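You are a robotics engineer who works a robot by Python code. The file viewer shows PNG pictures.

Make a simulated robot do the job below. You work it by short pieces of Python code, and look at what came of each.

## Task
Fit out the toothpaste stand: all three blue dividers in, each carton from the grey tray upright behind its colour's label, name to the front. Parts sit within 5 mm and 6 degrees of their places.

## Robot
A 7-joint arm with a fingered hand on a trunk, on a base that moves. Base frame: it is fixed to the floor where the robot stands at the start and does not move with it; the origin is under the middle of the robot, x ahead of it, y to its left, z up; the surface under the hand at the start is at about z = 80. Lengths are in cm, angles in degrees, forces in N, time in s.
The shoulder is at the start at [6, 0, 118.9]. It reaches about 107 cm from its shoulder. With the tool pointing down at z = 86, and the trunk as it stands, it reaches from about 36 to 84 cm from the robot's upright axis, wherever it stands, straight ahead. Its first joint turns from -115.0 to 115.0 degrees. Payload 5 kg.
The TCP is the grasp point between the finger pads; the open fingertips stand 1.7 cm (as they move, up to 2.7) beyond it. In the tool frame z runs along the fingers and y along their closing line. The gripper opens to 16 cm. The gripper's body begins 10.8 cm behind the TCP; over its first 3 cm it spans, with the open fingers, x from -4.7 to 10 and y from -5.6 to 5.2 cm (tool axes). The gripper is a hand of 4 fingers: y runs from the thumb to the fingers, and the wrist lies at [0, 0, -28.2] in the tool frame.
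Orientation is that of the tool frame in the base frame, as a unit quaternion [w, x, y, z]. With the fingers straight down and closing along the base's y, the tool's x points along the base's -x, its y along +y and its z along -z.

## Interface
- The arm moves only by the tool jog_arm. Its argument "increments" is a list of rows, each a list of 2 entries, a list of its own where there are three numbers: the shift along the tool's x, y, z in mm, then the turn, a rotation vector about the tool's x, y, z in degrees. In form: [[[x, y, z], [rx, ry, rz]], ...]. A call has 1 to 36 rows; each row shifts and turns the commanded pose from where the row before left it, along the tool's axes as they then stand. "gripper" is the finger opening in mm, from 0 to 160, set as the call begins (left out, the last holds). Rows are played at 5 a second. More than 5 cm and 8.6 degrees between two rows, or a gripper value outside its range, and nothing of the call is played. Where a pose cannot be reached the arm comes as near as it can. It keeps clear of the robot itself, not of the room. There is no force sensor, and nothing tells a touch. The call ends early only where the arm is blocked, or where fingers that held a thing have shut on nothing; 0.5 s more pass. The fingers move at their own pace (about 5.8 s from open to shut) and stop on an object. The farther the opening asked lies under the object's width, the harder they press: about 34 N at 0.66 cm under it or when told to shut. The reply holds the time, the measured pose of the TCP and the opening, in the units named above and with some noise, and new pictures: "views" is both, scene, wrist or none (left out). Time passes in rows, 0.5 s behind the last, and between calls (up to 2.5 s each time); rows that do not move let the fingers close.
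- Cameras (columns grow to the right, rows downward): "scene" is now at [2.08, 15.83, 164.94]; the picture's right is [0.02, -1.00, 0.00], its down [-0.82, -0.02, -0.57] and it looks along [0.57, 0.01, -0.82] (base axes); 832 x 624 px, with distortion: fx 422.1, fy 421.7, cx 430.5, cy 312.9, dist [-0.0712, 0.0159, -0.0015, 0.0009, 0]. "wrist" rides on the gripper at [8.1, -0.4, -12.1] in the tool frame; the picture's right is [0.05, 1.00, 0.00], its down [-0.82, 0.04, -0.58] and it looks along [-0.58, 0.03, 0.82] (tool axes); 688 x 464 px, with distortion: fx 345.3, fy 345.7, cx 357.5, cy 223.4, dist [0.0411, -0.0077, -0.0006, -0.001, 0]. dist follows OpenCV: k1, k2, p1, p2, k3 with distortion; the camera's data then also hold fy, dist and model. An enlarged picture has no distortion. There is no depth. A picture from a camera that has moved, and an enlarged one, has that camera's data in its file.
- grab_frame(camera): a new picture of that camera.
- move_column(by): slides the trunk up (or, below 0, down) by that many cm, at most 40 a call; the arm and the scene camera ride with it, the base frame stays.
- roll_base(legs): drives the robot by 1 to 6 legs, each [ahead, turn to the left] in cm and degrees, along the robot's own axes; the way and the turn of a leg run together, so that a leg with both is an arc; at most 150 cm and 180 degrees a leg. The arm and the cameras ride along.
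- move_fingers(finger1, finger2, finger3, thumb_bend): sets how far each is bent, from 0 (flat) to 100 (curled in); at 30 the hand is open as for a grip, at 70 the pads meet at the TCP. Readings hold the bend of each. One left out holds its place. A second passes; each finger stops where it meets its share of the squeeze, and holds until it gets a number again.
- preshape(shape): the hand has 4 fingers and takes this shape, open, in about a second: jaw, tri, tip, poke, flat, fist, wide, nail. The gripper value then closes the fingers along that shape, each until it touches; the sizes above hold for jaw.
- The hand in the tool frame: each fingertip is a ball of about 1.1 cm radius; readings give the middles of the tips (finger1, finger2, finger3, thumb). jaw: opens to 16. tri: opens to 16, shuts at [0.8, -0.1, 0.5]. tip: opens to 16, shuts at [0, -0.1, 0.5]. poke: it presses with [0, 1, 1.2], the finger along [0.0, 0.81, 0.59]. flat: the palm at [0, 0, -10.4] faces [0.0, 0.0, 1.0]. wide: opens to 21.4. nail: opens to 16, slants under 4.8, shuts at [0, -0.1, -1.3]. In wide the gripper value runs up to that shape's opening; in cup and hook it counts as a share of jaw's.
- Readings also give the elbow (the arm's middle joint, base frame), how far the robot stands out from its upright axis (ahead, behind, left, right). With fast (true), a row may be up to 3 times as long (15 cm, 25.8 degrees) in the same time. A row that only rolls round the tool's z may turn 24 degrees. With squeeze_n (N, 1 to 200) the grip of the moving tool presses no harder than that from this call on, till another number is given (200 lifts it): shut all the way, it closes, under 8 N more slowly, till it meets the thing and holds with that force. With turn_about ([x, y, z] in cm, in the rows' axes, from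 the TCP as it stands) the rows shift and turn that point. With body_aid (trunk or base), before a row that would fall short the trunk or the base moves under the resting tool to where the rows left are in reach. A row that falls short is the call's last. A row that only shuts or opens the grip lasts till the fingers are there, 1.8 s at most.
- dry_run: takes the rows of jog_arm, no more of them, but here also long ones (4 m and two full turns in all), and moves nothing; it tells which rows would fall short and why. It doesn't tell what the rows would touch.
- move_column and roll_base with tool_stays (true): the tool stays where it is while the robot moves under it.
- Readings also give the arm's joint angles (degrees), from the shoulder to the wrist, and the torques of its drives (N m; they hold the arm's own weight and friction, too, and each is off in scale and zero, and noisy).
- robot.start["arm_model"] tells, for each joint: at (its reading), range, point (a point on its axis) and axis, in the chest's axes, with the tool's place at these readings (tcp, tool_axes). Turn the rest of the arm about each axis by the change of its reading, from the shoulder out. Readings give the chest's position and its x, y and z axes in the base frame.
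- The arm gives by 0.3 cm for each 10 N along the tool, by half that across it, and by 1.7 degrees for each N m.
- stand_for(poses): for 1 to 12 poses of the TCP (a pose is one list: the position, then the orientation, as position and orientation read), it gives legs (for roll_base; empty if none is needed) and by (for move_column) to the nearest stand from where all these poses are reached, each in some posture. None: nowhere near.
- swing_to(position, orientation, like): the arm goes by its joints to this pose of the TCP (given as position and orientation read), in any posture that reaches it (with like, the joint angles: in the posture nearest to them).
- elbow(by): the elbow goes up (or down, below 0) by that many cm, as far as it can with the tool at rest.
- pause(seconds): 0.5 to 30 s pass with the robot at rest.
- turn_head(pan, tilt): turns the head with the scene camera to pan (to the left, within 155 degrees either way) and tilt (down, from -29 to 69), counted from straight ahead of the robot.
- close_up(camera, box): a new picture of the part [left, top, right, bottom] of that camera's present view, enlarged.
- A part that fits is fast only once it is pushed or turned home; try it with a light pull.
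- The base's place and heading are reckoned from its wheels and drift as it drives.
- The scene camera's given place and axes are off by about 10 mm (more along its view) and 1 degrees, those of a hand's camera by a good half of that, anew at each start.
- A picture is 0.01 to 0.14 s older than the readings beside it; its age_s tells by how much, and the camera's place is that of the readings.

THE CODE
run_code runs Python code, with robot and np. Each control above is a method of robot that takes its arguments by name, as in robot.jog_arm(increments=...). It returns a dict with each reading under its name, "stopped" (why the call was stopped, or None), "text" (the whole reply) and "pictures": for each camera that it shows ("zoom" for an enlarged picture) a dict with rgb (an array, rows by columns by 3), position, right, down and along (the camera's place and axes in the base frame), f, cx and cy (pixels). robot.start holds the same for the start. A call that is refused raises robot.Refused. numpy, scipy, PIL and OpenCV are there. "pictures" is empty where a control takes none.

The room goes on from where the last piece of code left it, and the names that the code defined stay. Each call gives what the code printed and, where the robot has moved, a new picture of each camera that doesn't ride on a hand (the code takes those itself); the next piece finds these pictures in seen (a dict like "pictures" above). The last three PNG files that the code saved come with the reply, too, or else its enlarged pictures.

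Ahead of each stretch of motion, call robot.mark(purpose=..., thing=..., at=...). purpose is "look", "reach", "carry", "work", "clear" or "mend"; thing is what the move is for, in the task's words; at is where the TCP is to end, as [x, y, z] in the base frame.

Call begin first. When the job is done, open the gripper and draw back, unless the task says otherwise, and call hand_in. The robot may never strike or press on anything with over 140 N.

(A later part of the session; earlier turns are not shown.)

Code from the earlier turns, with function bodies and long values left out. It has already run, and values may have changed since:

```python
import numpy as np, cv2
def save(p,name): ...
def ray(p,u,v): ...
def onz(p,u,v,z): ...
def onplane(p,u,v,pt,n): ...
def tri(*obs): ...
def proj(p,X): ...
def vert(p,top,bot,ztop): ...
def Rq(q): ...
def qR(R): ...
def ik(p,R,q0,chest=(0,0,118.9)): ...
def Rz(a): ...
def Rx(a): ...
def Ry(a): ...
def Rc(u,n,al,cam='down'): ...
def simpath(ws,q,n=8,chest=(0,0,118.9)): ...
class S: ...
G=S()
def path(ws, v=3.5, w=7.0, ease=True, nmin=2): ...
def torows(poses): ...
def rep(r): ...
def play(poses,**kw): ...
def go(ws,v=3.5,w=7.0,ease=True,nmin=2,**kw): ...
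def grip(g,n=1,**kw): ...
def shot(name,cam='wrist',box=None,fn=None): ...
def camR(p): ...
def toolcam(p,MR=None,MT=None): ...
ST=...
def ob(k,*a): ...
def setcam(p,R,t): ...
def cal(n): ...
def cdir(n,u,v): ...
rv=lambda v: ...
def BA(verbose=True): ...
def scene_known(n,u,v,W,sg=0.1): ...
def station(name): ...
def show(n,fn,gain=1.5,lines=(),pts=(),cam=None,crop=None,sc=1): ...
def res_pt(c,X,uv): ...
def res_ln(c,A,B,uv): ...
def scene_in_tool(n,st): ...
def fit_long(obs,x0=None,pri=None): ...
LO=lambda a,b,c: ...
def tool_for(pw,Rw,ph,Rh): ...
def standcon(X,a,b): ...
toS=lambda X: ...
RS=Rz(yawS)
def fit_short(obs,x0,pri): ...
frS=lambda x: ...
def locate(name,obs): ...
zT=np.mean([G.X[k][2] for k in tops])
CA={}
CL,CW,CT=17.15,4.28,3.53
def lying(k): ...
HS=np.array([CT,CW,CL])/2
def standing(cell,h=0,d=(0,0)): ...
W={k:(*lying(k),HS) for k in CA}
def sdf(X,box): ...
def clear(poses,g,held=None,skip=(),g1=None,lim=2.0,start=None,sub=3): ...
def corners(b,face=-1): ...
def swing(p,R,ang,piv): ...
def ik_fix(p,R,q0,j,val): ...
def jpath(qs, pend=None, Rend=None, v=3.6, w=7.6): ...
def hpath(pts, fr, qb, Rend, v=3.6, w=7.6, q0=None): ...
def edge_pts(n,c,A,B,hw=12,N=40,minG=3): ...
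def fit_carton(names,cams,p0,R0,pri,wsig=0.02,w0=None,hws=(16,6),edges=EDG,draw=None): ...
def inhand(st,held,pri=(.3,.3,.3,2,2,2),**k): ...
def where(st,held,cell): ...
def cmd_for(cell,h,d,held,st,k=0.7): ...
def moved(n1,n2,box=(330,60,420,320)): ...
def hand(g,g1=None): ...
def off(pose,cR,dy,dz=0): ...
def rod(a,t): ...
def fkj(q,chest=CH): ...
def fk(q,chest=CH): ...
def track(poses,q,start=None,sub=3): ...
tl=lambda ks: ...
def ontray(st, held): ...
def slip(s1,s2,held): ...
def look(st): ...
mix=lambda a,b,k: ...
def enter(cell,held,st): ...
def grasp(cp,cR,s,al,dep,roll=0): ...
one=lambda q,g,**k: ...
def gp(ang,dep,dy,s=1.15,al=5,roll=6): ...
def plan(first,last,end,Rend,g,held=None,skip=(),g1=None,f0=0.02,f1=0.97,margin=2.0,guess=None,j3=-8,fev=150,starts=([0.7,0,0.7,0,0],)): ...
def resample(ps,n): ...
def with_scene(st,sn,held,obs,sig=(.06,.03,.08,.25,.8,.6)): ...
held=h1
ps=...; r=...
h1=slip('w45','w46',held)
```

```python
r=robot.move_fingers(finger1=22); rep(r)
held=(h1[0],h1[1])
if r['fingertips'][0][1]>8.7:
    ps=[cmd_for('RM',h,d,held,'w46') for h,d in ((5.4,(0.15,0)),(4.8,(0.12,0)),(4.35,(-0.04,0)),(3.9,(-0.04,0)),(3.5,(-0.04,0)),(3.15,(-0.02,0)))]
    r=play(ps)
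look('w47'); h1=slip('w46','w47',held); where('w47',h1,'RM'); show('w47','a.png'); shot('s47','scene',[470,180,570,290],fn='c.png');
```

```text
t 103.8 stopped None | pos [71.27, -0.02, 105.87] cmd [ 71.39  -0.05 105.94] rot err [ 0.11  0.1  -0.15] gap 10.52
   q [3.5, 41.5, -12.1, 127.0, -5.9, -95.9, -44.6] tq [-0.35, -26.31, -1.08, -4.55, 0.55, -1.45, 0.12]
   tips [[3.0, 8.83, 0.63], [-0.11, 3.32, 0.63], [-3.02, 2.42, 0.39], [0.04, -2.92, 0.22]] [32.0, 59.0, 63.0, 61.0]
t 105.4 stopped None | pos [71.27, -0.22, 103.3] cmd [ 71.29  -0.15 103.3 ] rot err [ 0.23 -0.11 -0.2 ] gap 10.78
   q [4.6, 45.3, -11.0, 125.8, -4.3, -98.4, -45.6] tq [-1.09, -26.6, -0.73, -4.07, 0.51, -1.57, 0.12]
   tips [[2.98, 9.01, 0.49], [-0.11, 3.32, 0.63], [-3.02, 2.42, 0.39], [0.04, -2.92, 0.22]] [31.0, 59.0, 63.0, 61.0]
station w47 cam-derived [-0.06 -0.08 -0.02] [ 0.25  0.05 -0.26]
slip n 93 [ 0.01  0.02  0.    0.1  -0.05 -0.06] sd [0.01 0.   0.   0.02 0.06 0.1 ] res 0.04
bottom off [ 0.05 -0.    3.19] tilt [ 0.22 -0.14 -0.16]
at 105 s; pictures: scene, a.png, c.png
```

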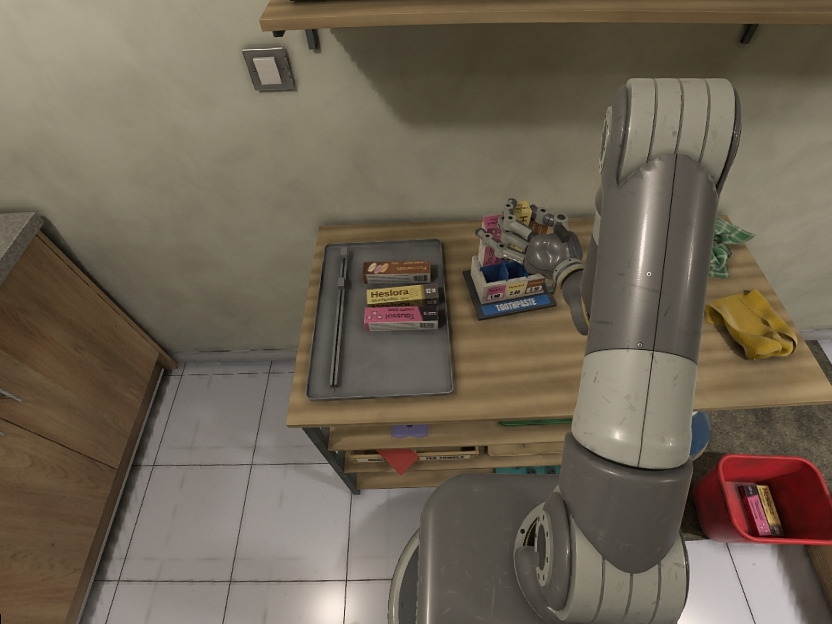

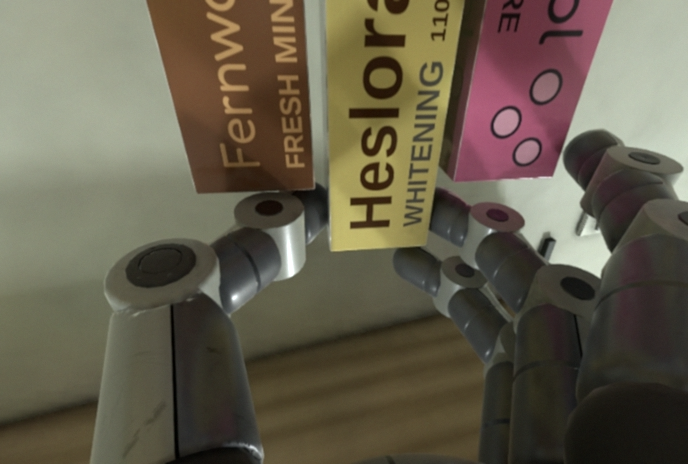

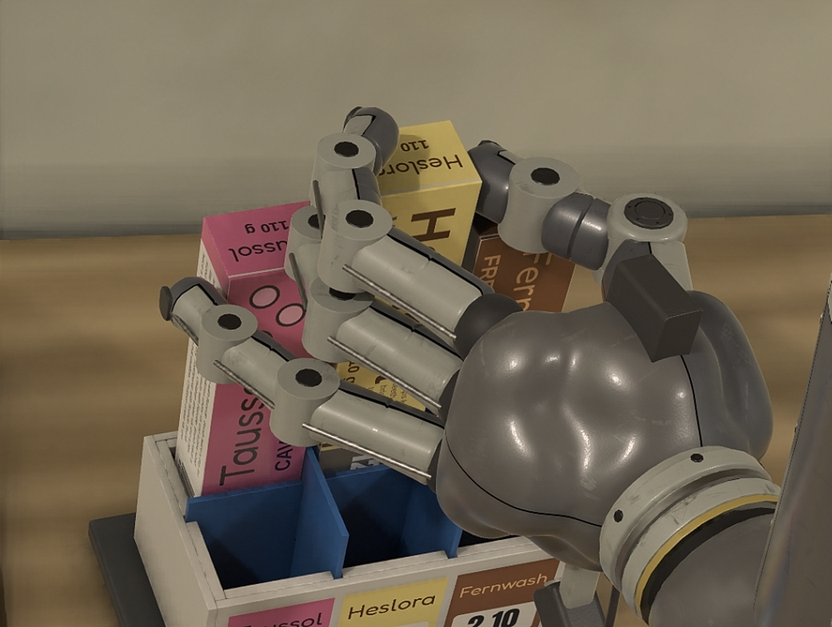

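```python
robot.mark(purpose='clear',thing='yellow Heslora carton',at=(G.p-RS[:,0]*4).tolist())
r=robot.move_fingers(finger2=56,thumb_bend=58); rep(r)
look('w48'); show('w48','a.png'); shot('s48','scene',[470,180,570,290],fn='c.png')
W['RM']=(*standing('RM',0.22),HS)
shot('s48b','scene',[345,235,470,345])
for k in ('P2','Y1','B2'):
    pts={'P2':[(350,323),(622,315),(621,260),(354,268)],'Y1':[(363,253),(624,231),(616,178),(362,201)],'B2':[(344,147),(594,142),(592,95),(348,100)]}[k]
    Q=np.array([onz(cal('s41b'),*q,zT) for q in pts]); CA[k]=((Q[0]+Q[3])/2,(Q[1]+Q[2])/2)
    a,b,x=fit_carton(['s48b'],[cal('s48b')],*lying(k),np.array([.001,.2,.2,1,.01,.01]),wsig=0.02,hws=(4,3)); print(k,a-W[k][0]); W[k]=(a,b,HS)
show('s48b','b.png',1.2,lines=tl(['P2','Y1','B2']))
print([onz(cal('s41b'),*q,81.3) for q in [(632,40),(676,565),(605,20),(225,35)]])
```

```text
t 106.6 stopped None | pos [71.26, -0.18, 103.32] cmd [ 71.29  -0.15 103.3 ] rot err [ 0.23 -0.11 -0.2 ] gap 12.87
   q [4.5, 45.3, -11.0, 125.8, -4.3, -98.4, -45.7] tq [-0.33, -26.35, -1.05, -3.66, 0.4, -1.24, 0.12]
   tips [[2.98, 10.09, 0.2], [0.07, 3.87, 0.56], [-3.02, 2.42, 0.39], [-0.07, -4.0, 0.36]] [22.0, 56.0, 63.0, 56.0]
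station w48 cam-derived [-0.08 -0.04  0.  ] [ 0.25  0.04 -0.25]
n 100 med res 0.24 d [-0.    0.07 -0.05 -0.02  0.   -0.   -0.01  0.1 ] sd [0.   0.01 0.01 0.08 0.01 0.01 0.01 0.02]
P2 [-0.98  0.27 -0.  ]
n 104 med res 0.19 d [-0.    0.01 -0.04 -0.69 -0.    0.    0.07  0.08] sd [0.   0.01 0.01 0.08 0.01 0.01 0.01 0.02]
Y1 [-1.02  0.15  0.  ]
n 104 med res 0.24 d [ 0.   -0.02  0.    0.18  0.   -0.   -0.06  0.01] sd [0.   0.01 0.01 0.09 0.01 0.01 0.01 0.02]
B2 [-0.96 -0.02 -0.  ]
[array([82.83, 17.07, 81.3 ]), array([40.5 , 13.79, 81.3 ]), array([84.86, 19.13, 81.3 ]), array([82.76, 47.63, 81.3 ])]
at 107 s; pictures: scene, a.png, c.png, b.png
```

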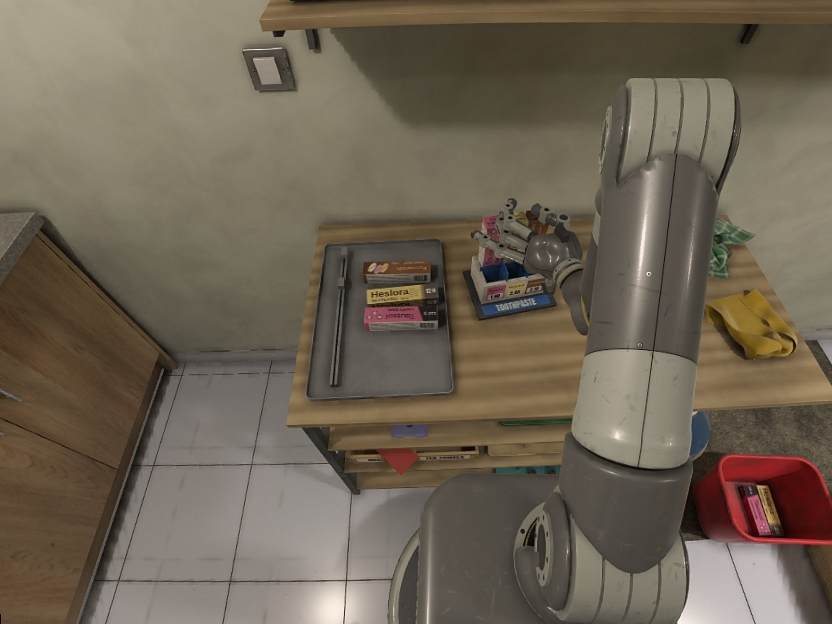

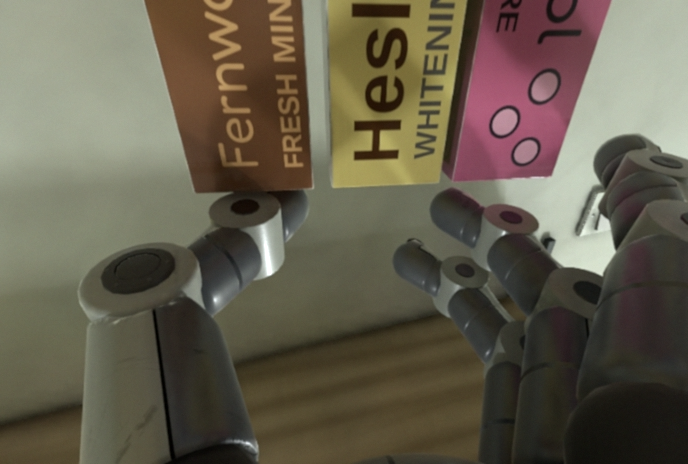

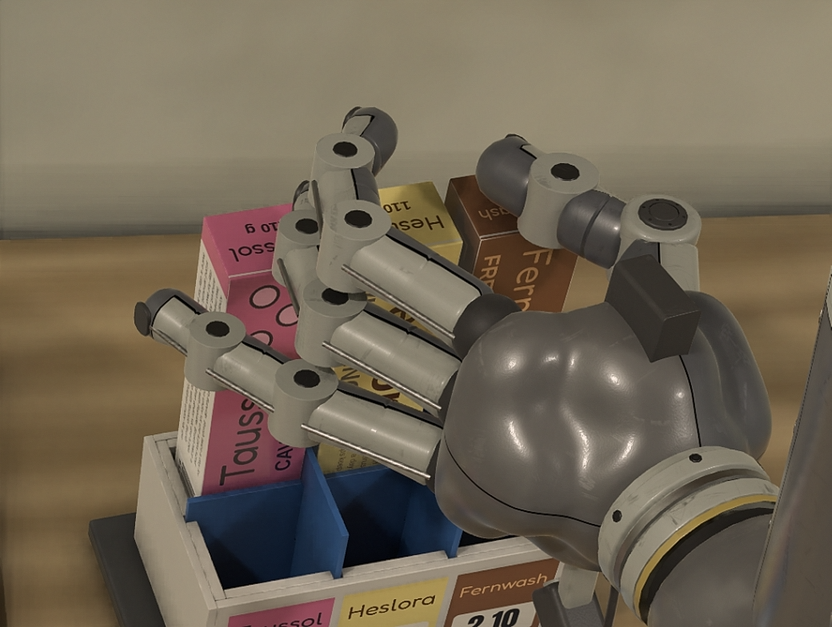

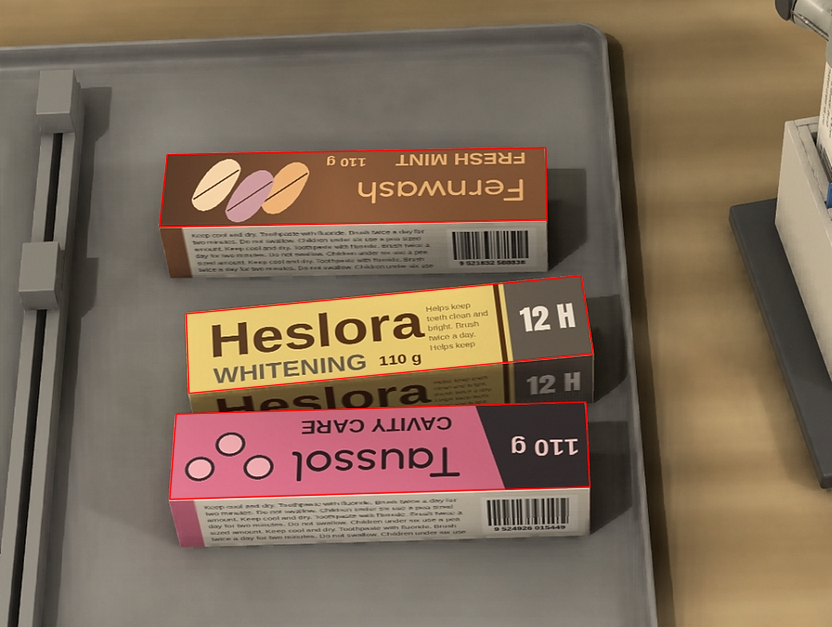

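```python
RT=Rz(4.4); c0=np.array([85.25,17.1,80.6])
W['rimR']=(c0+RT@[-24,0.25,0],RT,np.array([24,0.25,0.7])); W['rimF']=(c0+RT@[-0.25,15,0],RT,np.array([0.25,15,0.7]))
cp,cR,_=W['B2']; g1=grasp(cp,cR,3.65,9,1.25,0)
for dy in (0,0.2,0.35): print(dy,one(off(g1,cR,dy),5.2))
r=go([(G.p-RS[:,0]*3.8+[0,0,0.8],None)],v=2.0)
e=off(g1,cR,0.2)
ps=plan(G.p+RS@[-0.5,1.0,0],e[0]+[0,-0.2,6.5],e[0]+[0,0,3.0],e[1],5.2,guess=[-15,65,-5,65,0,60,-25.],margin=1.8,fev=150,g1=12,starts=([-1.5,0.5,0.7,0.5,2.4],[-1,0.5,0.5,0.5,4.5]))
for p,R in ps: print(p,p-28.2*R[:,2])
print(clear(ps,5.2),clear(ps[:6],5.2,g1=16))
```

```text
0 {'B2': (0.26, 'th'), 'Y1': (0.3, 'th'), 'table': (0.69, 'f3')}
0.2 {'B2': (0.06, 'th'), 'Y1': (0.49, 'th'), 'table': (0.69, 'f3')}
0.35 {'B2': (-0.09, 'th'), 'Y1': (0.63, 'th'), 'table': (0.69, 'f3')}
t 107.6 stopped None | pos [67.49, -1.12, 104.13] cmd [ 67.6   -1.07 104.1 ] rot err [ 0.21 -0.03 -0.38] gap 12.86
   q [6.8, 42.6, -11.3, 131.7, -5.0, -102.4, -45.8] tq [0.01, -24.2, -1.1, -3.18, 0.27, -1.29, 0.17]
   tips [[2.98, 10.09, 0.2], [0.07, 3.87, 0.56], [-3.02, 2.42, 0.39], [0.06, -3.9, 0.37]] [22.0, 56.0, 63.0, 56.0]
x [-0.98 -0.02  0.72  1.1   2.04] cost 327 rows 20 mid [ 66.    10.02 100.43] 
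 qmax [  6.8   61.41  -1.9  138.21   4.37  62.06 -14.97] qmin [ -21.7    21.95  -11.3    65.32   -5.   -102.4   -45.8 ] 
 dq [ 3.07  7.16  1.93 10.11  1.67 10.12  2.25] end [-19.94  61.41  -7.97  65.32   3.08  62.06 -14.97]
 clear {'RL': (1.92, 'f3', 10), 'RR': (1.96, 'th', 0), 'RM': (1.8, 'th', 3), 'B2': (1.05, 'th', 19), 'Y1': (1.62, 'thnail', 19)}
  every row is in reach
[ 66.88  -0.23 104.1 ] [ 40.66 -10.19 107.02]
[ 66.72   0.98 104.07] [ 40.4   -8.17 108.4 ]
[ 66.54   2.36 103.95] [ 40.27  -5.75 110.22]
[ 66.39   3.52 103.75] [ 40.39  -3.62 112.  ]
[ 66.27   4.52 103.46] [ 40.76  -1.73 113.72]
[ 66.18   5.41 103.1 ] [ 41.38  -0.02 115.37]
[ 66.11   6.25 102.67] [ 42.24   1.54 116.93]
[ 66.06   7.08 102.18] [ 43.34   2.99 118.39]
[ 66.03   7.95 101.64] [ 44.67   4.39 119.71]
[ 66.01   8.91 101.05] [ 46.22   5.77 120.9 ]
[ 66.    10.02 100.43] [ 47.96   7.17 121.92]
[66.   11.3  99.77] [ 49.89   8.65 122.76]
[66.44 12.97 98.95] [ 52.43  10.39 123.29]
[67.52 15.02 97.89] [ 55.75  12.38 123.38]
[68.94 17.22 96.58] [ 59.53  14.42 123.01]
[70.49 19.42 94.98] [ 63.54  16.34 122.14]
[71.95 21.44 93.01] [ 67.54  17.97 120.64]
[72.92 22.89 90.35] [ 71.1   18.92 118.22]
[72.97 23.19 87.56] [ 72.68  18.9  115.43]
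[72.97 23.23 86.14] [ 73.16  18.82 114.  ]
{'RR': (1.96, 'th', 0), 'RM': (1.8, 'th', 3), 'RL': (1.92, 'f3', 10), 'B2': (1.05, 'th', 19), 'Y1': (1.62, 'thnail', 19)} {'RR': (1.96, 'th', 0), 'RM': (1.8, 'th', 3)}
at 108 s; pictures: scene
```

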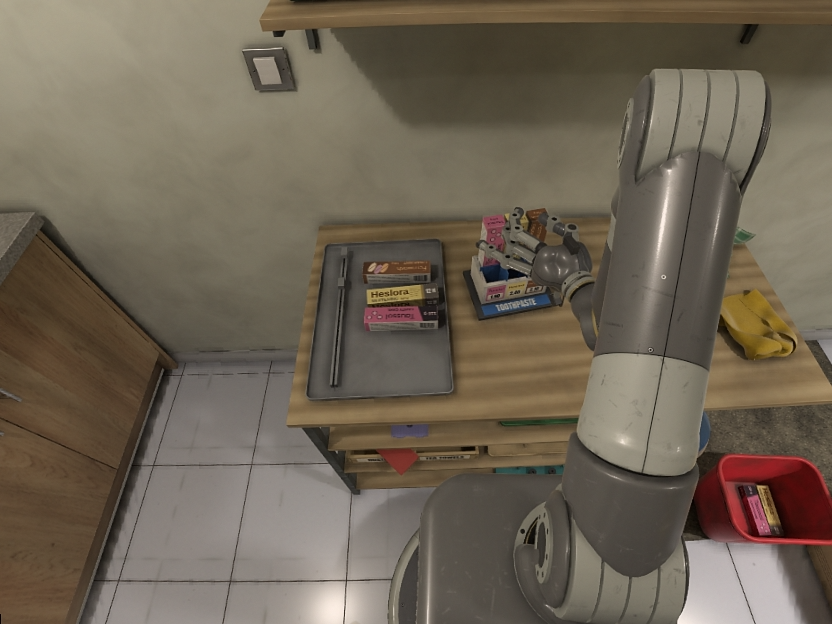

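```python
e=off(g1,cR,0.05)
robot.mark(purpose='reach',thing='second brown Fernwash carton',at=e[0].tolist())
r=play(ps,gripper=54)
look('w49'); show('w49','a.png',1.3,lines=tl(['B2','Y1']),sc=1.5)
ft=np.array(r['fingertips'])
if np.abs(np.abs(ft[:,1])-3.8).max()<0.25:
    r=go([e],v=1.3)
    look('w50'); show('w50','b.png',1.3,lines=tl(['B2','Y1']),sc=1.5); h=ontray('w50',g1[2]); print(h[0]+h[1]@[-0.5,0,CL/2])
```

```text
t 112.1 stopped None | pos [73.0, 23.15, 86.17] cmd [72.97 23.23 86.14] rot err [-0.4  -0.2  -0.09] gap 5.4
   q [-20.8, 61.3, -9.2, 65.7, 4.2, 61.8, -15.2] tq [-0.25, -36.25, -1.1, -9.01, 0.37, 0.05, -0.03]
   tips [[2.97, 3.88, 0.66], [0.02, 3.87, 0.63], [-3.01, 3.77, 0.57], [0.06, -3.9, 0.37]] [56.0, 56.0, 56.0, 56.0]
station w49 cam-derived [-0.    0.14  0.02] [-0.27 -0.15 -0.13]
t 113.3 stopped None | pos [72.88, 23.1, 83.01] cmd [72.82 23.22 83.14] rot err [-0.31 -0.28 -0.1 ] gap 5.4
   q [-20.4, 63.9, -8.5, 65.3, 5.3, 58.9, -14.8] tq [-0.69, -35.09, -1.81, -8.98, 0.17, 0.14, 0.06]
   tips [[2.97, 3.88, 0.66], [0.02, 3.87, 0.63], [-3.01, 3.77, 0.57], [0.06, -3.9, 0.37]] [56.0, 56.0, 56.0, 56.0]
station w50 cam-derived [-0.02  0.1   0.04] [-0.16 -0.33 -0.11]
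n 68 med res 0.24 d [-0.   -0.11 -0.01 -0.04 -0.   -0.    0.06 -0.  ] sd [0.   0.   0.03 0.05 0.   0.   0.01 0.05]
[-3.58 -0.2  -0.06]
at 113 s; pictures: scene, a.png, b.png
```

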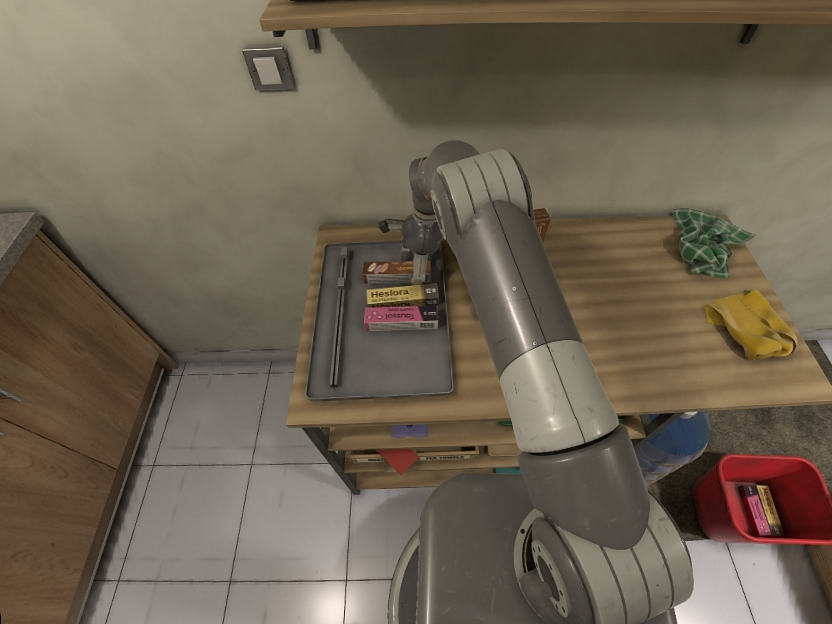

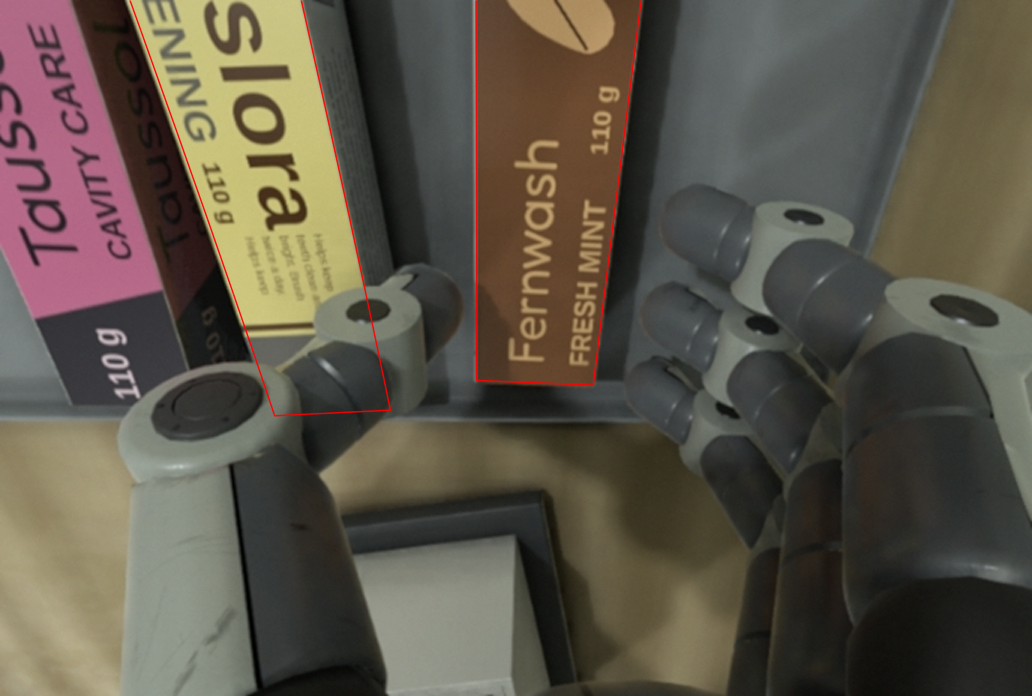

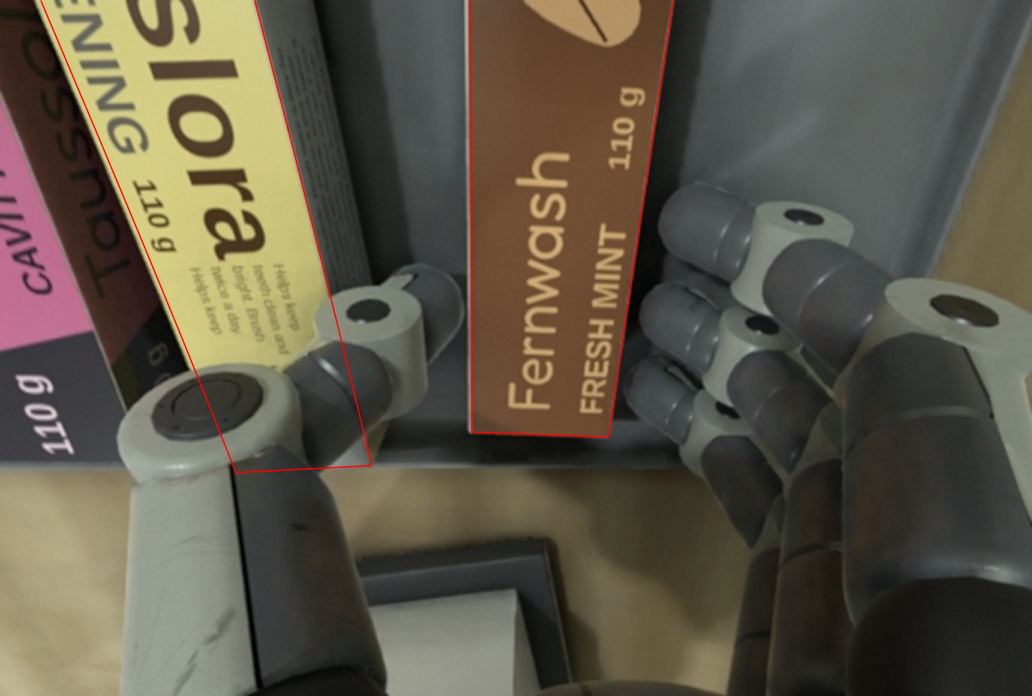

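```python
r=grip(35,squeeze_n=28)
look('w51'); held=slip('w50','w51',h); del W['B2']
ph,Rh=tool_for(*standing('FR',10.7,(-0.9,-.1)),*held)
ps=plan(G.p+[-0.3,0,5],ph+RS@[-1.2,2.2,1.0],ph,Rh,4.0,held,f0=0.02,f1=0.92,margin=2.0,guess=[0,40,0,130,5,-90,-70.],j3=-12,fev=180,starts=([-1.8,0.5,1.6,1,4.5],[-2,0,1.8,0.5,2.5]))
for p,R in ps: print(p,p-28.2*R[:,2])
```

```text
t 114.8 stopped None | pos [72.87, 23.11, 82.97] cmd [72.82 23.22 83.14] rot err [-0.31 -0.28 -0.1 ] gap 3.9
   q [-20.5, 64.0, -8.6, 65.3, 5.3, 58.9, -14.7] tq [-0.49, -36.71, -1.8, -9.32, 0.27, 0.09, 0.08]
   tips [[2.99, 2.91, 0.55], [-0.03, 2.95, 0.57], [-2.98, 2.94, 0.61], [0.06, -3.06, 0.26]] [61.0, 61.0, 61.0, 60.0]
station w51 cam-derived [-0.03  0.1  -0.01] [-0.21 -0.33 -0.13]
slip n 62 [-0.03  0.1   0.04 -0.7  -0.2  -1.47] sd [0.01 0.01 0.   0.04 0.12 0.25] res 0.61
x [-1.6   0.56  0.78  1.    5.24] cost 356 rows 21 mid [63.08 13.84 99.19] 
 qmax [  9.79  64.    -4.15 139.3    5.3   60.93 -14.7 ] qmin [-23.08  18.23 -13.44  65.3  -17.68 -91.32 -49.82] 
 dq [ 4.06  6.73  2.06  9.26  4.39 10.54  2.76] end [  9.79  36.84 -12.06 133.04  -9.94 -91.32 -49.82]
 clear {'Y1': (0.99, 'th', 0), 'table': (0.47, 'carton', 0), 'rimR': (2.69, 'f3', 0), 'RL': (2.0, 'carton', 13), 'd1': (2.46, 'carton', 17), 'd2': (1.3, 'carton', 20), 'RM': (1.77, 'carton', 20), 'RR': (1.57, 'carton', 20), 'dL': (2.9, 'carton', 20)}
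  every row is in reach
[72.78 23.22 84.35] [ 72.89  18.84 112.21]
[72.64 23.22 86.95] [ 72.5   18.91 114.82]
[71.91 23.02 90.3 ] [ 70.69  19.01 118.18]
[70.37 22.14 92.69] [ 67.2   18.61 120.48]
[68.89 21.1  94.13] [ 63.8   17.92 121.68]
[67.54 20.   95.2 ] [ 60.55  17.04 122.36]
[66.33 18.85 96.08] [ 57.45  15.98 122.69]
[65.27 17.67 96.87] [ 54.49  14.77 122.77]
[64.35 16.44 97.62] [ 51.71  13.42 122.64]
[63.62 15.17 98.38] [ 49.12  11.94 122.35]
[63.08 13.84 99.19] [ 46.78  10.32 121.93]
[ 62.79  12.41 100.11] [ 44.76   8.56 121.44]
[ 62.82  10.66 101.22] [ 43.15   6.42 120.98]
[ 63.1    8.06 102.53] [ 41.91   3.4  120.55]
[ 63.55   4.99 103.87] [ 40.98  -0.11 119.99]
[ 64.14   1.85 105.08] [ 40.34  -3.71 119.16]
[ 64.79  -1.01 106.  ] [ 39.96  -7.03 117.92]
[ 65.49  -3.25 106.51] [ 39.8   -9.76 116.17]
[ 66.25  -4.69 106.45] [ 39.92 -11.69 113.76]
[ 67.07  -5.52 105.92] [ 40.4  -12.91 111.31]
[ 67.51  -5.85 105.58] [ 40.71 -13.44 110.  ]
at 115 s; pictures: scene, 312_zoom.png, 313_zoom.png
```

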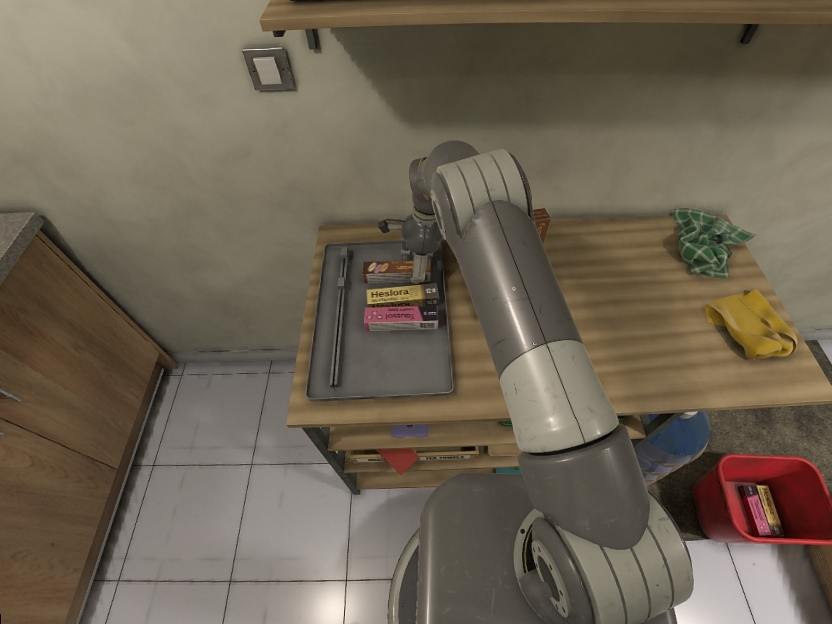

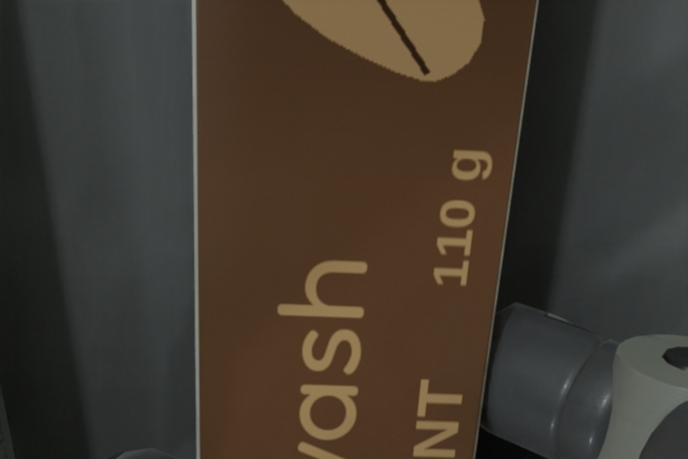

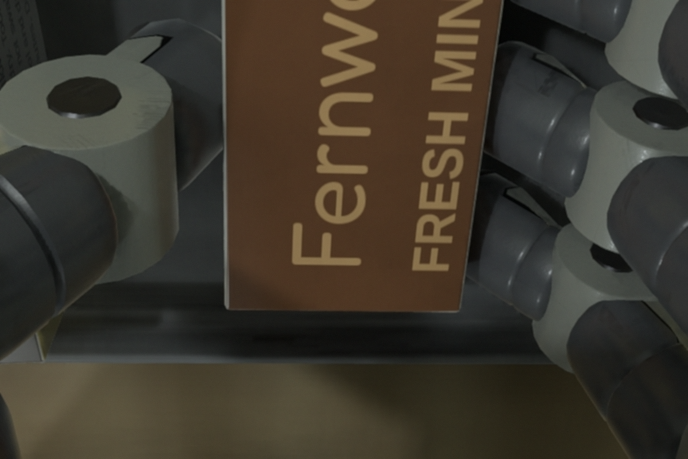

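```python
robot.mark(purpose='carry',thing='second brown Fernwash carton',at=tool_for(*standing('FR',0.2),*held)[0].tolist())
r=play(resample(ps,23))
look('w52'); h1=slip('w51','w52',held); h2=inhand('w52',h1,wsig=0.001,w0=4.35)
where('w52',held,'FR'); where('w52',h1,'FR'); where('w52',h2,'FR'); show('w52','b.png'); shot('s52','scene',[470,190,590,320],fn='c.png')
t,R=ST['w52']
for h in (h1,h2): print(proj(cal('s52'),corners((t+R@h[0],R@h[1]))).ravel())
```

```text
t 120.0 stopped None | pos [67.46, -5.92, 105.65] cmd [ 67.51  -5.85 105.58] rot err [-0.1   0.11 -0.35] gap 3.9
   q [7.8, 36.9, -13.9, 133.5, -8.5, -92.2, -48.9] tq [-0.21, -24.37, -1.07, -4.6, 0.5, -1.52, 0.07]
   tips [[2.99, 2.91, 0.55], [-0.03, 2.95, 0.57], [-2.98, 2.94, 0.61], [-0.05, -3.25, 0.4]] [61.0, 61.0, 61.0, 60.0]
station w52 cam-derived [-0.15  0.06  0.06] [-0.15  0.01 -0.51]
slip n 92 [ 0.03 -0.02 -0.01  0.06 -0.21  0.54] sd [0.01 0.   0.   0.02 0.06 0.12] res 0.12
station w52 cam-derived [-0.15  0.06  0.06] [-0.15  0.01 -0.51]
n 69 med res 0.47 d [ 0.22  0.    0.09  0.   -0.75 -1.49 -0.    0.  ] sd [0.02 0.02 0.04 0.08 0.35 0.63 0.   0.05]
bottom off [-0.97 -0.13 10.74] tilt [-0.07  0.06 -0.28]
bottom off [-0.91 -0.13 10.73] tilt [-0.01 -0.15  0.25]
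bottom off [-0.57 -0.13 10.82] tilt [-0.   -0.9  -1.24]
[602.97  78.49 504.45  94.81 425.13 372.57 509.66 357.22]
[601.74  76.57 502.2   91.06 421.64 365.77 506.88 352.19]
at 120 s; pictures: scene, a.png, b.png, c.png
```

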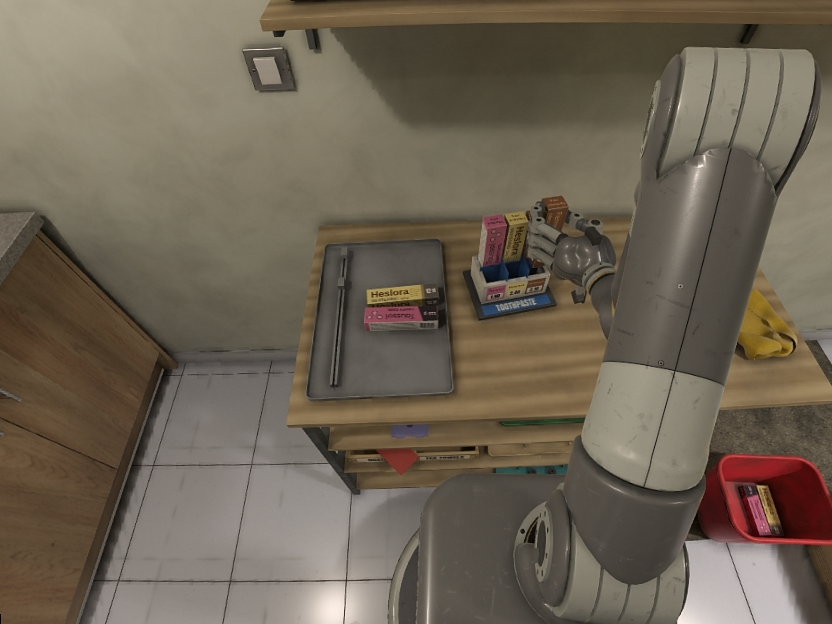

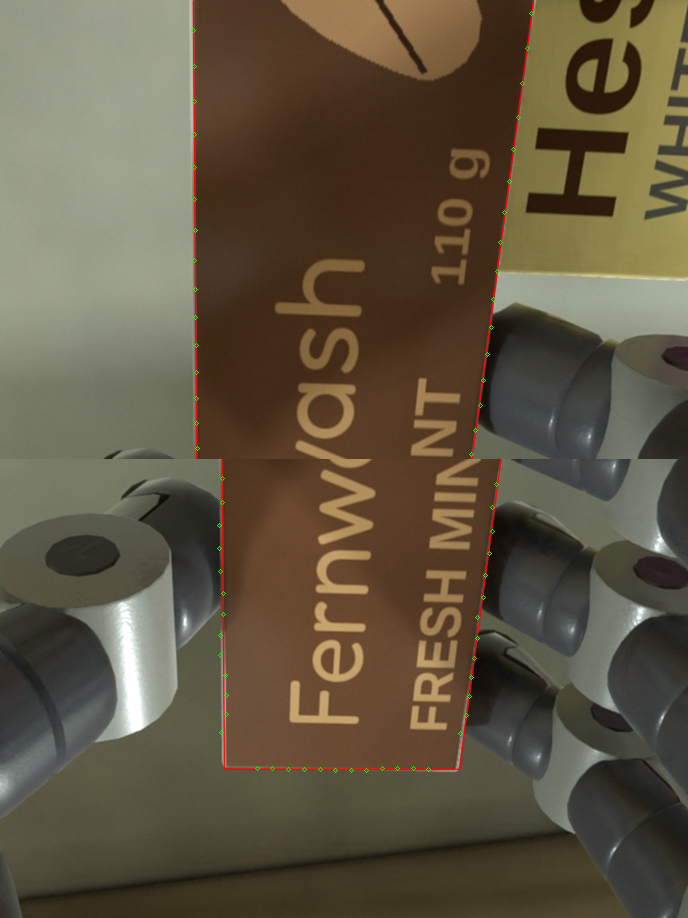

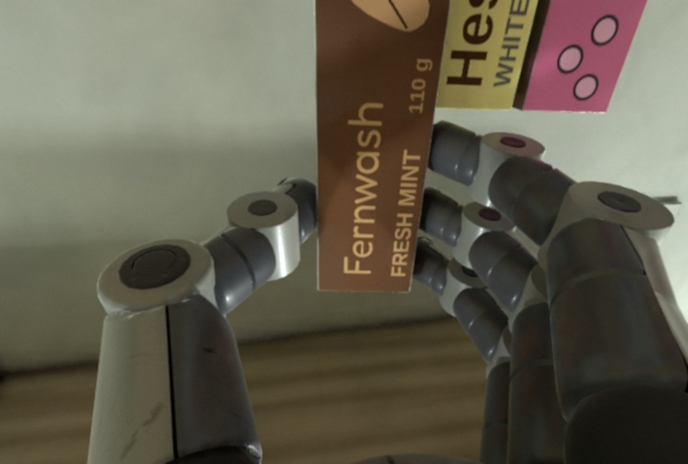

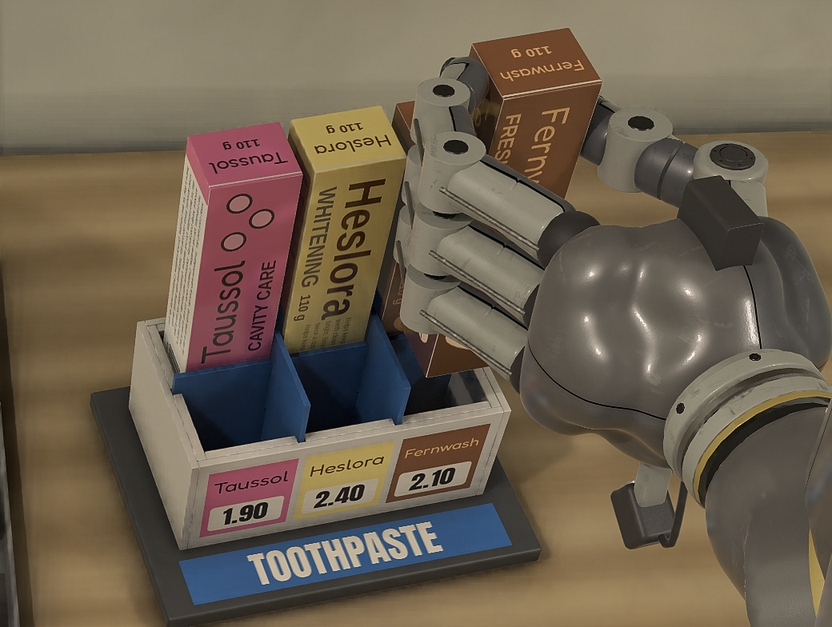

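```python
held=mix(h1,h2,0.15)
ps=[cmd_for('FR',10.45,(-0.5,-0.13),held,'w52')]+enter('FR',held,'w52')
for h in (0.5,0.3,0.1): print(h,one(tool_for(*standing('FR',h),*held),3.9),one(tool_for(*standing('FR',h),*held),5.4))
tq0=G.last['joint torques'][5]
r=play(ps); look('w53'); h1=slip('w52','w53',held); where('w53',h1,'FR')
if np.linalg.norm(h1[0]-held[0])<0.12 and r['joint torques'][5]<tq0+0.45:
    r=go([cmd_for('FR',0.22,(0,0),held,'w53')],v=1.2); look('w54'); where('w54',held,'FR'); show('w54','a.png')
shot('s54','scene',[470,190,590,320],fn='c.png');
```

```text
0.5 {'d2': (0.56, 'f1')} {'d2': (0.89, 'f1')}
0.3 {'d2': (0.36, 'f1')} {'d2': (0.74, 'f1')}
0.1 {'d2': (0.17, 'f1')} {'d2': (0.59, 'f1')}
t 122.1 stopped None | pos [68.32, -5.62, 101.06] cmd [ 68.36  -5.48 100.96] rot err [ 0.07 -0.3  -0.32] gap 3.9
   q [9.2, 44.6, -11.1, 130.0, -4.5, -96.2, -50.2] tq [-0.67, -26.7, -1.19, -3.03, 0.37, -1.44, 0.12]
   tips [[2.99, 2.91, 0.55], [-0.03, 2.95, 0.57], [-2.98, 2.94, 0.61], [-0.05, -3.25, 0.4]] [61.0, 61.0, 61.0, 60.0]
station w53 cam-derived [0.09 0.   0.03] [ 0.04 -0.29 -0.49]
slip n 91 [-0.    0.   -0.    0.    0.01  0.  ] sd [0.01 0.   0.   0.02 0.06 0.12] res 0.02
bottom off [ 0.1  -0.02  6.13] tilt [ 0.04 -0.23 -0.07]
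t 123.7 stopped None | pos [68.17, -5.52, 95.05] cmd [68.32 -5.48 95.06] rot err [ 0.17 -0.14 -0.56] gap 3.9
   q [11.4, 53.7, -8.5, 126.3, -1.1, -101.2, -51.8] tq [-0.63, -27.94, -0.82, -1.55, 0.15, -1.51, 0.1]
   tips [[2.99, 2.91, 0.55], [-0.03, 2.95, 0.57], [-2.99, 2.88, 0.56], [-0.05, -3.25, 0.4]] [61.0, 61.0, 61.0, 60.0]
station w54 cam-derived [-0.09  0.06 -0.02] [ 0.23 -0.1  -0.61]
bottom off [-0.07  0.08  0.18] tilt [ 0.12  0.03 -0.2 ]
at 124 s; pictures: scene, a.png, c.png
```

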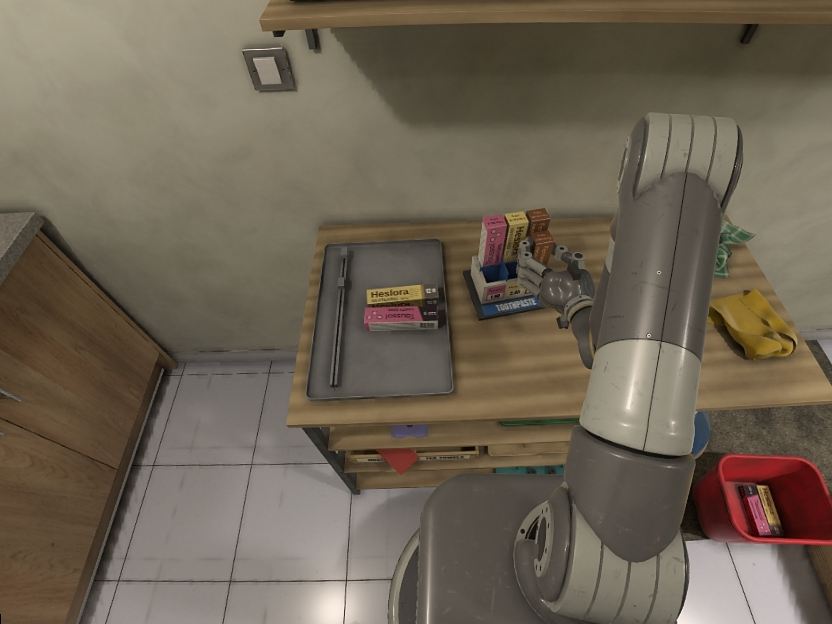

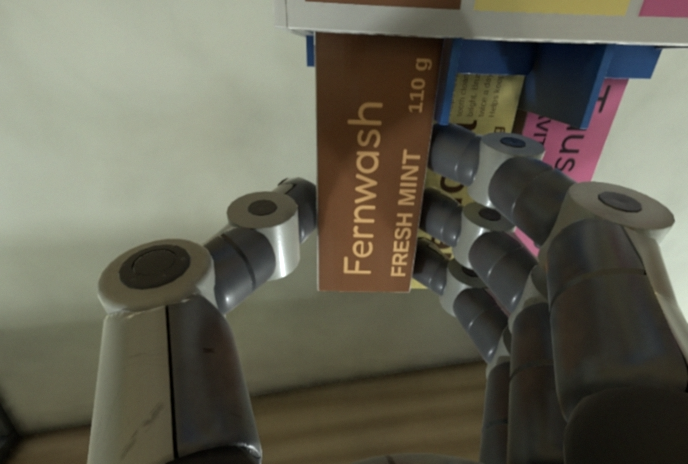

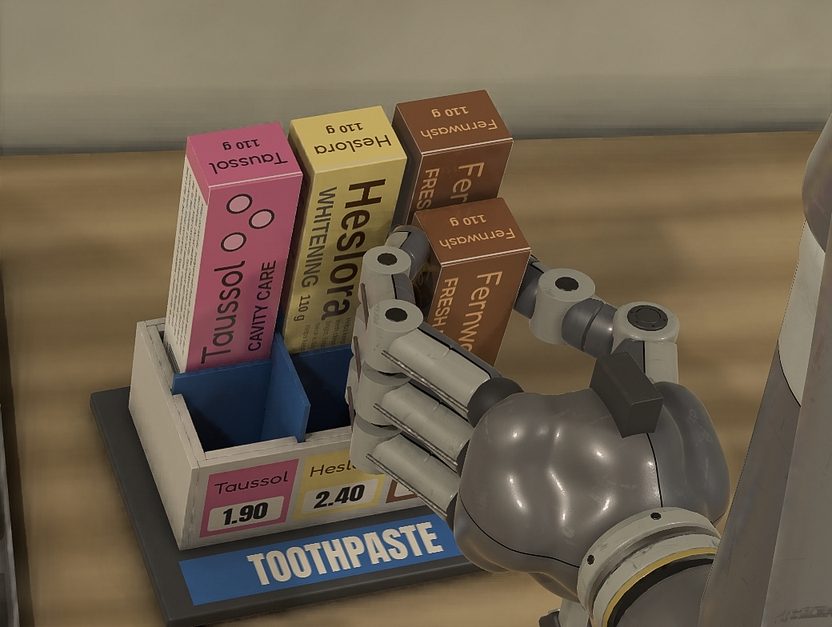

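```python
W['FR']=(*standing('FR',0.1),HS)
shot('s54b','scene',[345,260,465,345])
for k in ('P2','Y1'):
    a,b,x=fit_carton(['s54b'],[cal('s54b')],*W[k][:2],np.array([.001,.3,.3,2,.01,.01]),wsig=0.02,hws=(6,3)); W[k]=(a,b,HS)
cp,cR,_=W['P2']; piv=cp-cR[:,2]*CL/2
for dep in (-1.2,-1.0,-0.85,-0.7):
    print(dep,[(dy,one(gp(0,dep,dy,4.2,9,0),5.4)) for dy in (-0.55,-0.7,-0.85)])
for ang in (-7,-8,-9,-10): print(ang,one(gp(ang,1.25,0,4.2,9,0),5.4,skip=['P2']),[sdf(np.array(corners((*swing(cp,cR,ang,piv),HS),1)),W['rimR']).min().round(2)])
e=gp(0,-0.9,-0.7,4.2,9,0)
ps=plan(G.p-RS[:,0]*4.3+[0,0,1.5],e[0]+[0,-0.3,4.5],e[0]+[0,0,1.0],e[1],5.4,guess=[-20,50,-5,95,10,45,-20.],margin=1.8,fev=150,starts=([-0.5,0,0.5,0.3,2],[0,0,0.5,0.5,4.5]))
for p,R in ps: print(p,p-28.2*R[:,2])
```

```text
n 97 med res 0.23 d [ 0.   -0.03 -0.04  0.14  0.   -0.   -0.01  0.01] sd [0.   0.01 0.01 0.07 0.01 0.01 0.01 0.02]
n 103 med res 0.22 d [-0.   -0.03  0.    0.1  -0.    0.    0.06  0.08] sd [0.   0.01 0.01 0.07 0.01 0.01 0.01 0.02]
-1.2 [(-0.55, {'Y1': (-0.01, 'f3nail'), 'P2': (0.27, 'f3')}), (-0.7, {'Y1': (0.11, 'f3nail'), 'P2': (0.15, 'f3')}), (-0.85, {'Y1': (0.24, 'f3nail'), 'P2': (0.03, 'f3')})]
-1.0 [(-0.55, {'Y1': (-0.12, 'f3nail'), 'P2': (0.18, 'f3')}), (-0.7, {'Y1': (0.02, 'f3nail'), 'P2': (0.04, 'f3')}), (-0.85, {'Y1': (0.16, 'f3nail'), 'P2': (-0.09, 'f3')})]
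-0.85 [(-0.55, {'Y1': (-0.16, 'f3nail'), 'P2': (0.12, 'f3')}), (-0.7, {'Y1': (-0.01, 'f3nail'), 'P2': (-0.02, 'f3')}), (-0.85, {'Y1': (0.11, 'f2nail'), 'P2': (-0.16, 'f3')})]
-0.7 [(-0.55, {'Y1': (-0.19, 'f2nail'), 'P2': (0.08, 'f3')}), (-0.7, {'Y1': (-0.1, 'f2nail'), 'P2': (-0.06, 'f3')}), (-0.85, {'Y1': (0.01, 'f2nail'), 'P2': (-0.21, 'f3')})]
-7 {'Y1': (-0.46, 'f1'), 'table': (0.69, 'f3')} [np.float64(1.85)]
-8 {'Y1': (-0.31, 'f1'), 'table': (0.69, 'f3')} [np.float64(1.86)]
-9 {'Y1': (-0.15, 'f1'), 'table': (0.69, 'f3')} [np.float64(1.88)]
-10 {'Y1': (-0.0, 'f1'), 'table': (0.69, 'f3')} [np.float64(1.89)]
x [ 0.17  1.02 -0.58  0.91  2.27] cost 305 rows 21 mid [62.14  8.06 91.63] 
 qmax [ 13.34  53.7    7.81 139.32  11.2   38.91 -11.05] qmin [ -20.74   31.99   -9.6   102.46   -3.41 -103.42  -51.8 ] 
 dq [3.99 3.79 2.75 4.75 1.93 9.15 3.06] end [-20.48  43.33  -2.84 102.46   9.57  38.78 -11.05]
 clear {'d1': (1.71, 'f1', 0), 'd2': (0.78, 'f1', 0), 'RR': (2.16, 'f3', 0), 'RM': (1.71, 'f3', 0), 'FR': (0.39, 'th', 0), 'sF': (1.79, 'th', 11), 'RL': (1.77, 'f3', 10), 'sL': (1.79, 'th', 11), 'Y1': (0.64, 'f3nail', 20), 'P2': (0.65, 'f3', 20)}
  every row is in reach
[67.22 -5.8  95.48] [ 40.44 -13.27 100.22]
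[64.83 -6.39 96.36] [ 38.07 -13.73 101.38]
[63.48 -5.9  96.32] [ 36.86 -12.59 102.79]
[63.09 -4.49 95.79] [ 36.78 -10.56 103.92]
[62.87 -2.86 95.19] [ 37.03  -8.4  105.03]
[62.72 -1.12 94.56] [ 37.52  -6.22 106.15]
[62.6   0.68 93.93] [ 38.22  -4.08 107.29]
[62.51  2.52 93.31] [ 39.12  -1.98 108.42]
[62.41  4.38 92.71] [ 40.2    0.06 109.55]
[62.29  6.23 92.15] [ 41.45   2.03 110.67]
[62.14  8.06 91.63] [ 42.84   3.92 111.77]
[61.94  9.85 91.19] [ 44.35   5.71 112.84]
[61.64 11.55 90.87] [ 45.94   7.37 113.92]
[61.14 13.23 90.68] [ 47.5   9.  115. ]
[60.48 14.97 90.57] [ 49.03  10.67 115.99]
[59.72 16.72 90.5 ] [ 50.61  12.35 116.82]
[58.95 18.41 90.41] [ 52.29  13.98 117.45]
[58.24 19.97 90.25] [ 54.13  15.52 117.79]
[57.79 21.19 89.89] [ 56.29  16.75 117.7 ]
[57.78 21.55 87.68] [ 57.65  17.14 115.53]
[57.78 21.61 86.29] [ 58.03  17.21 114.15]
at 124 s; pictures: scene, 334_zoom.png
```

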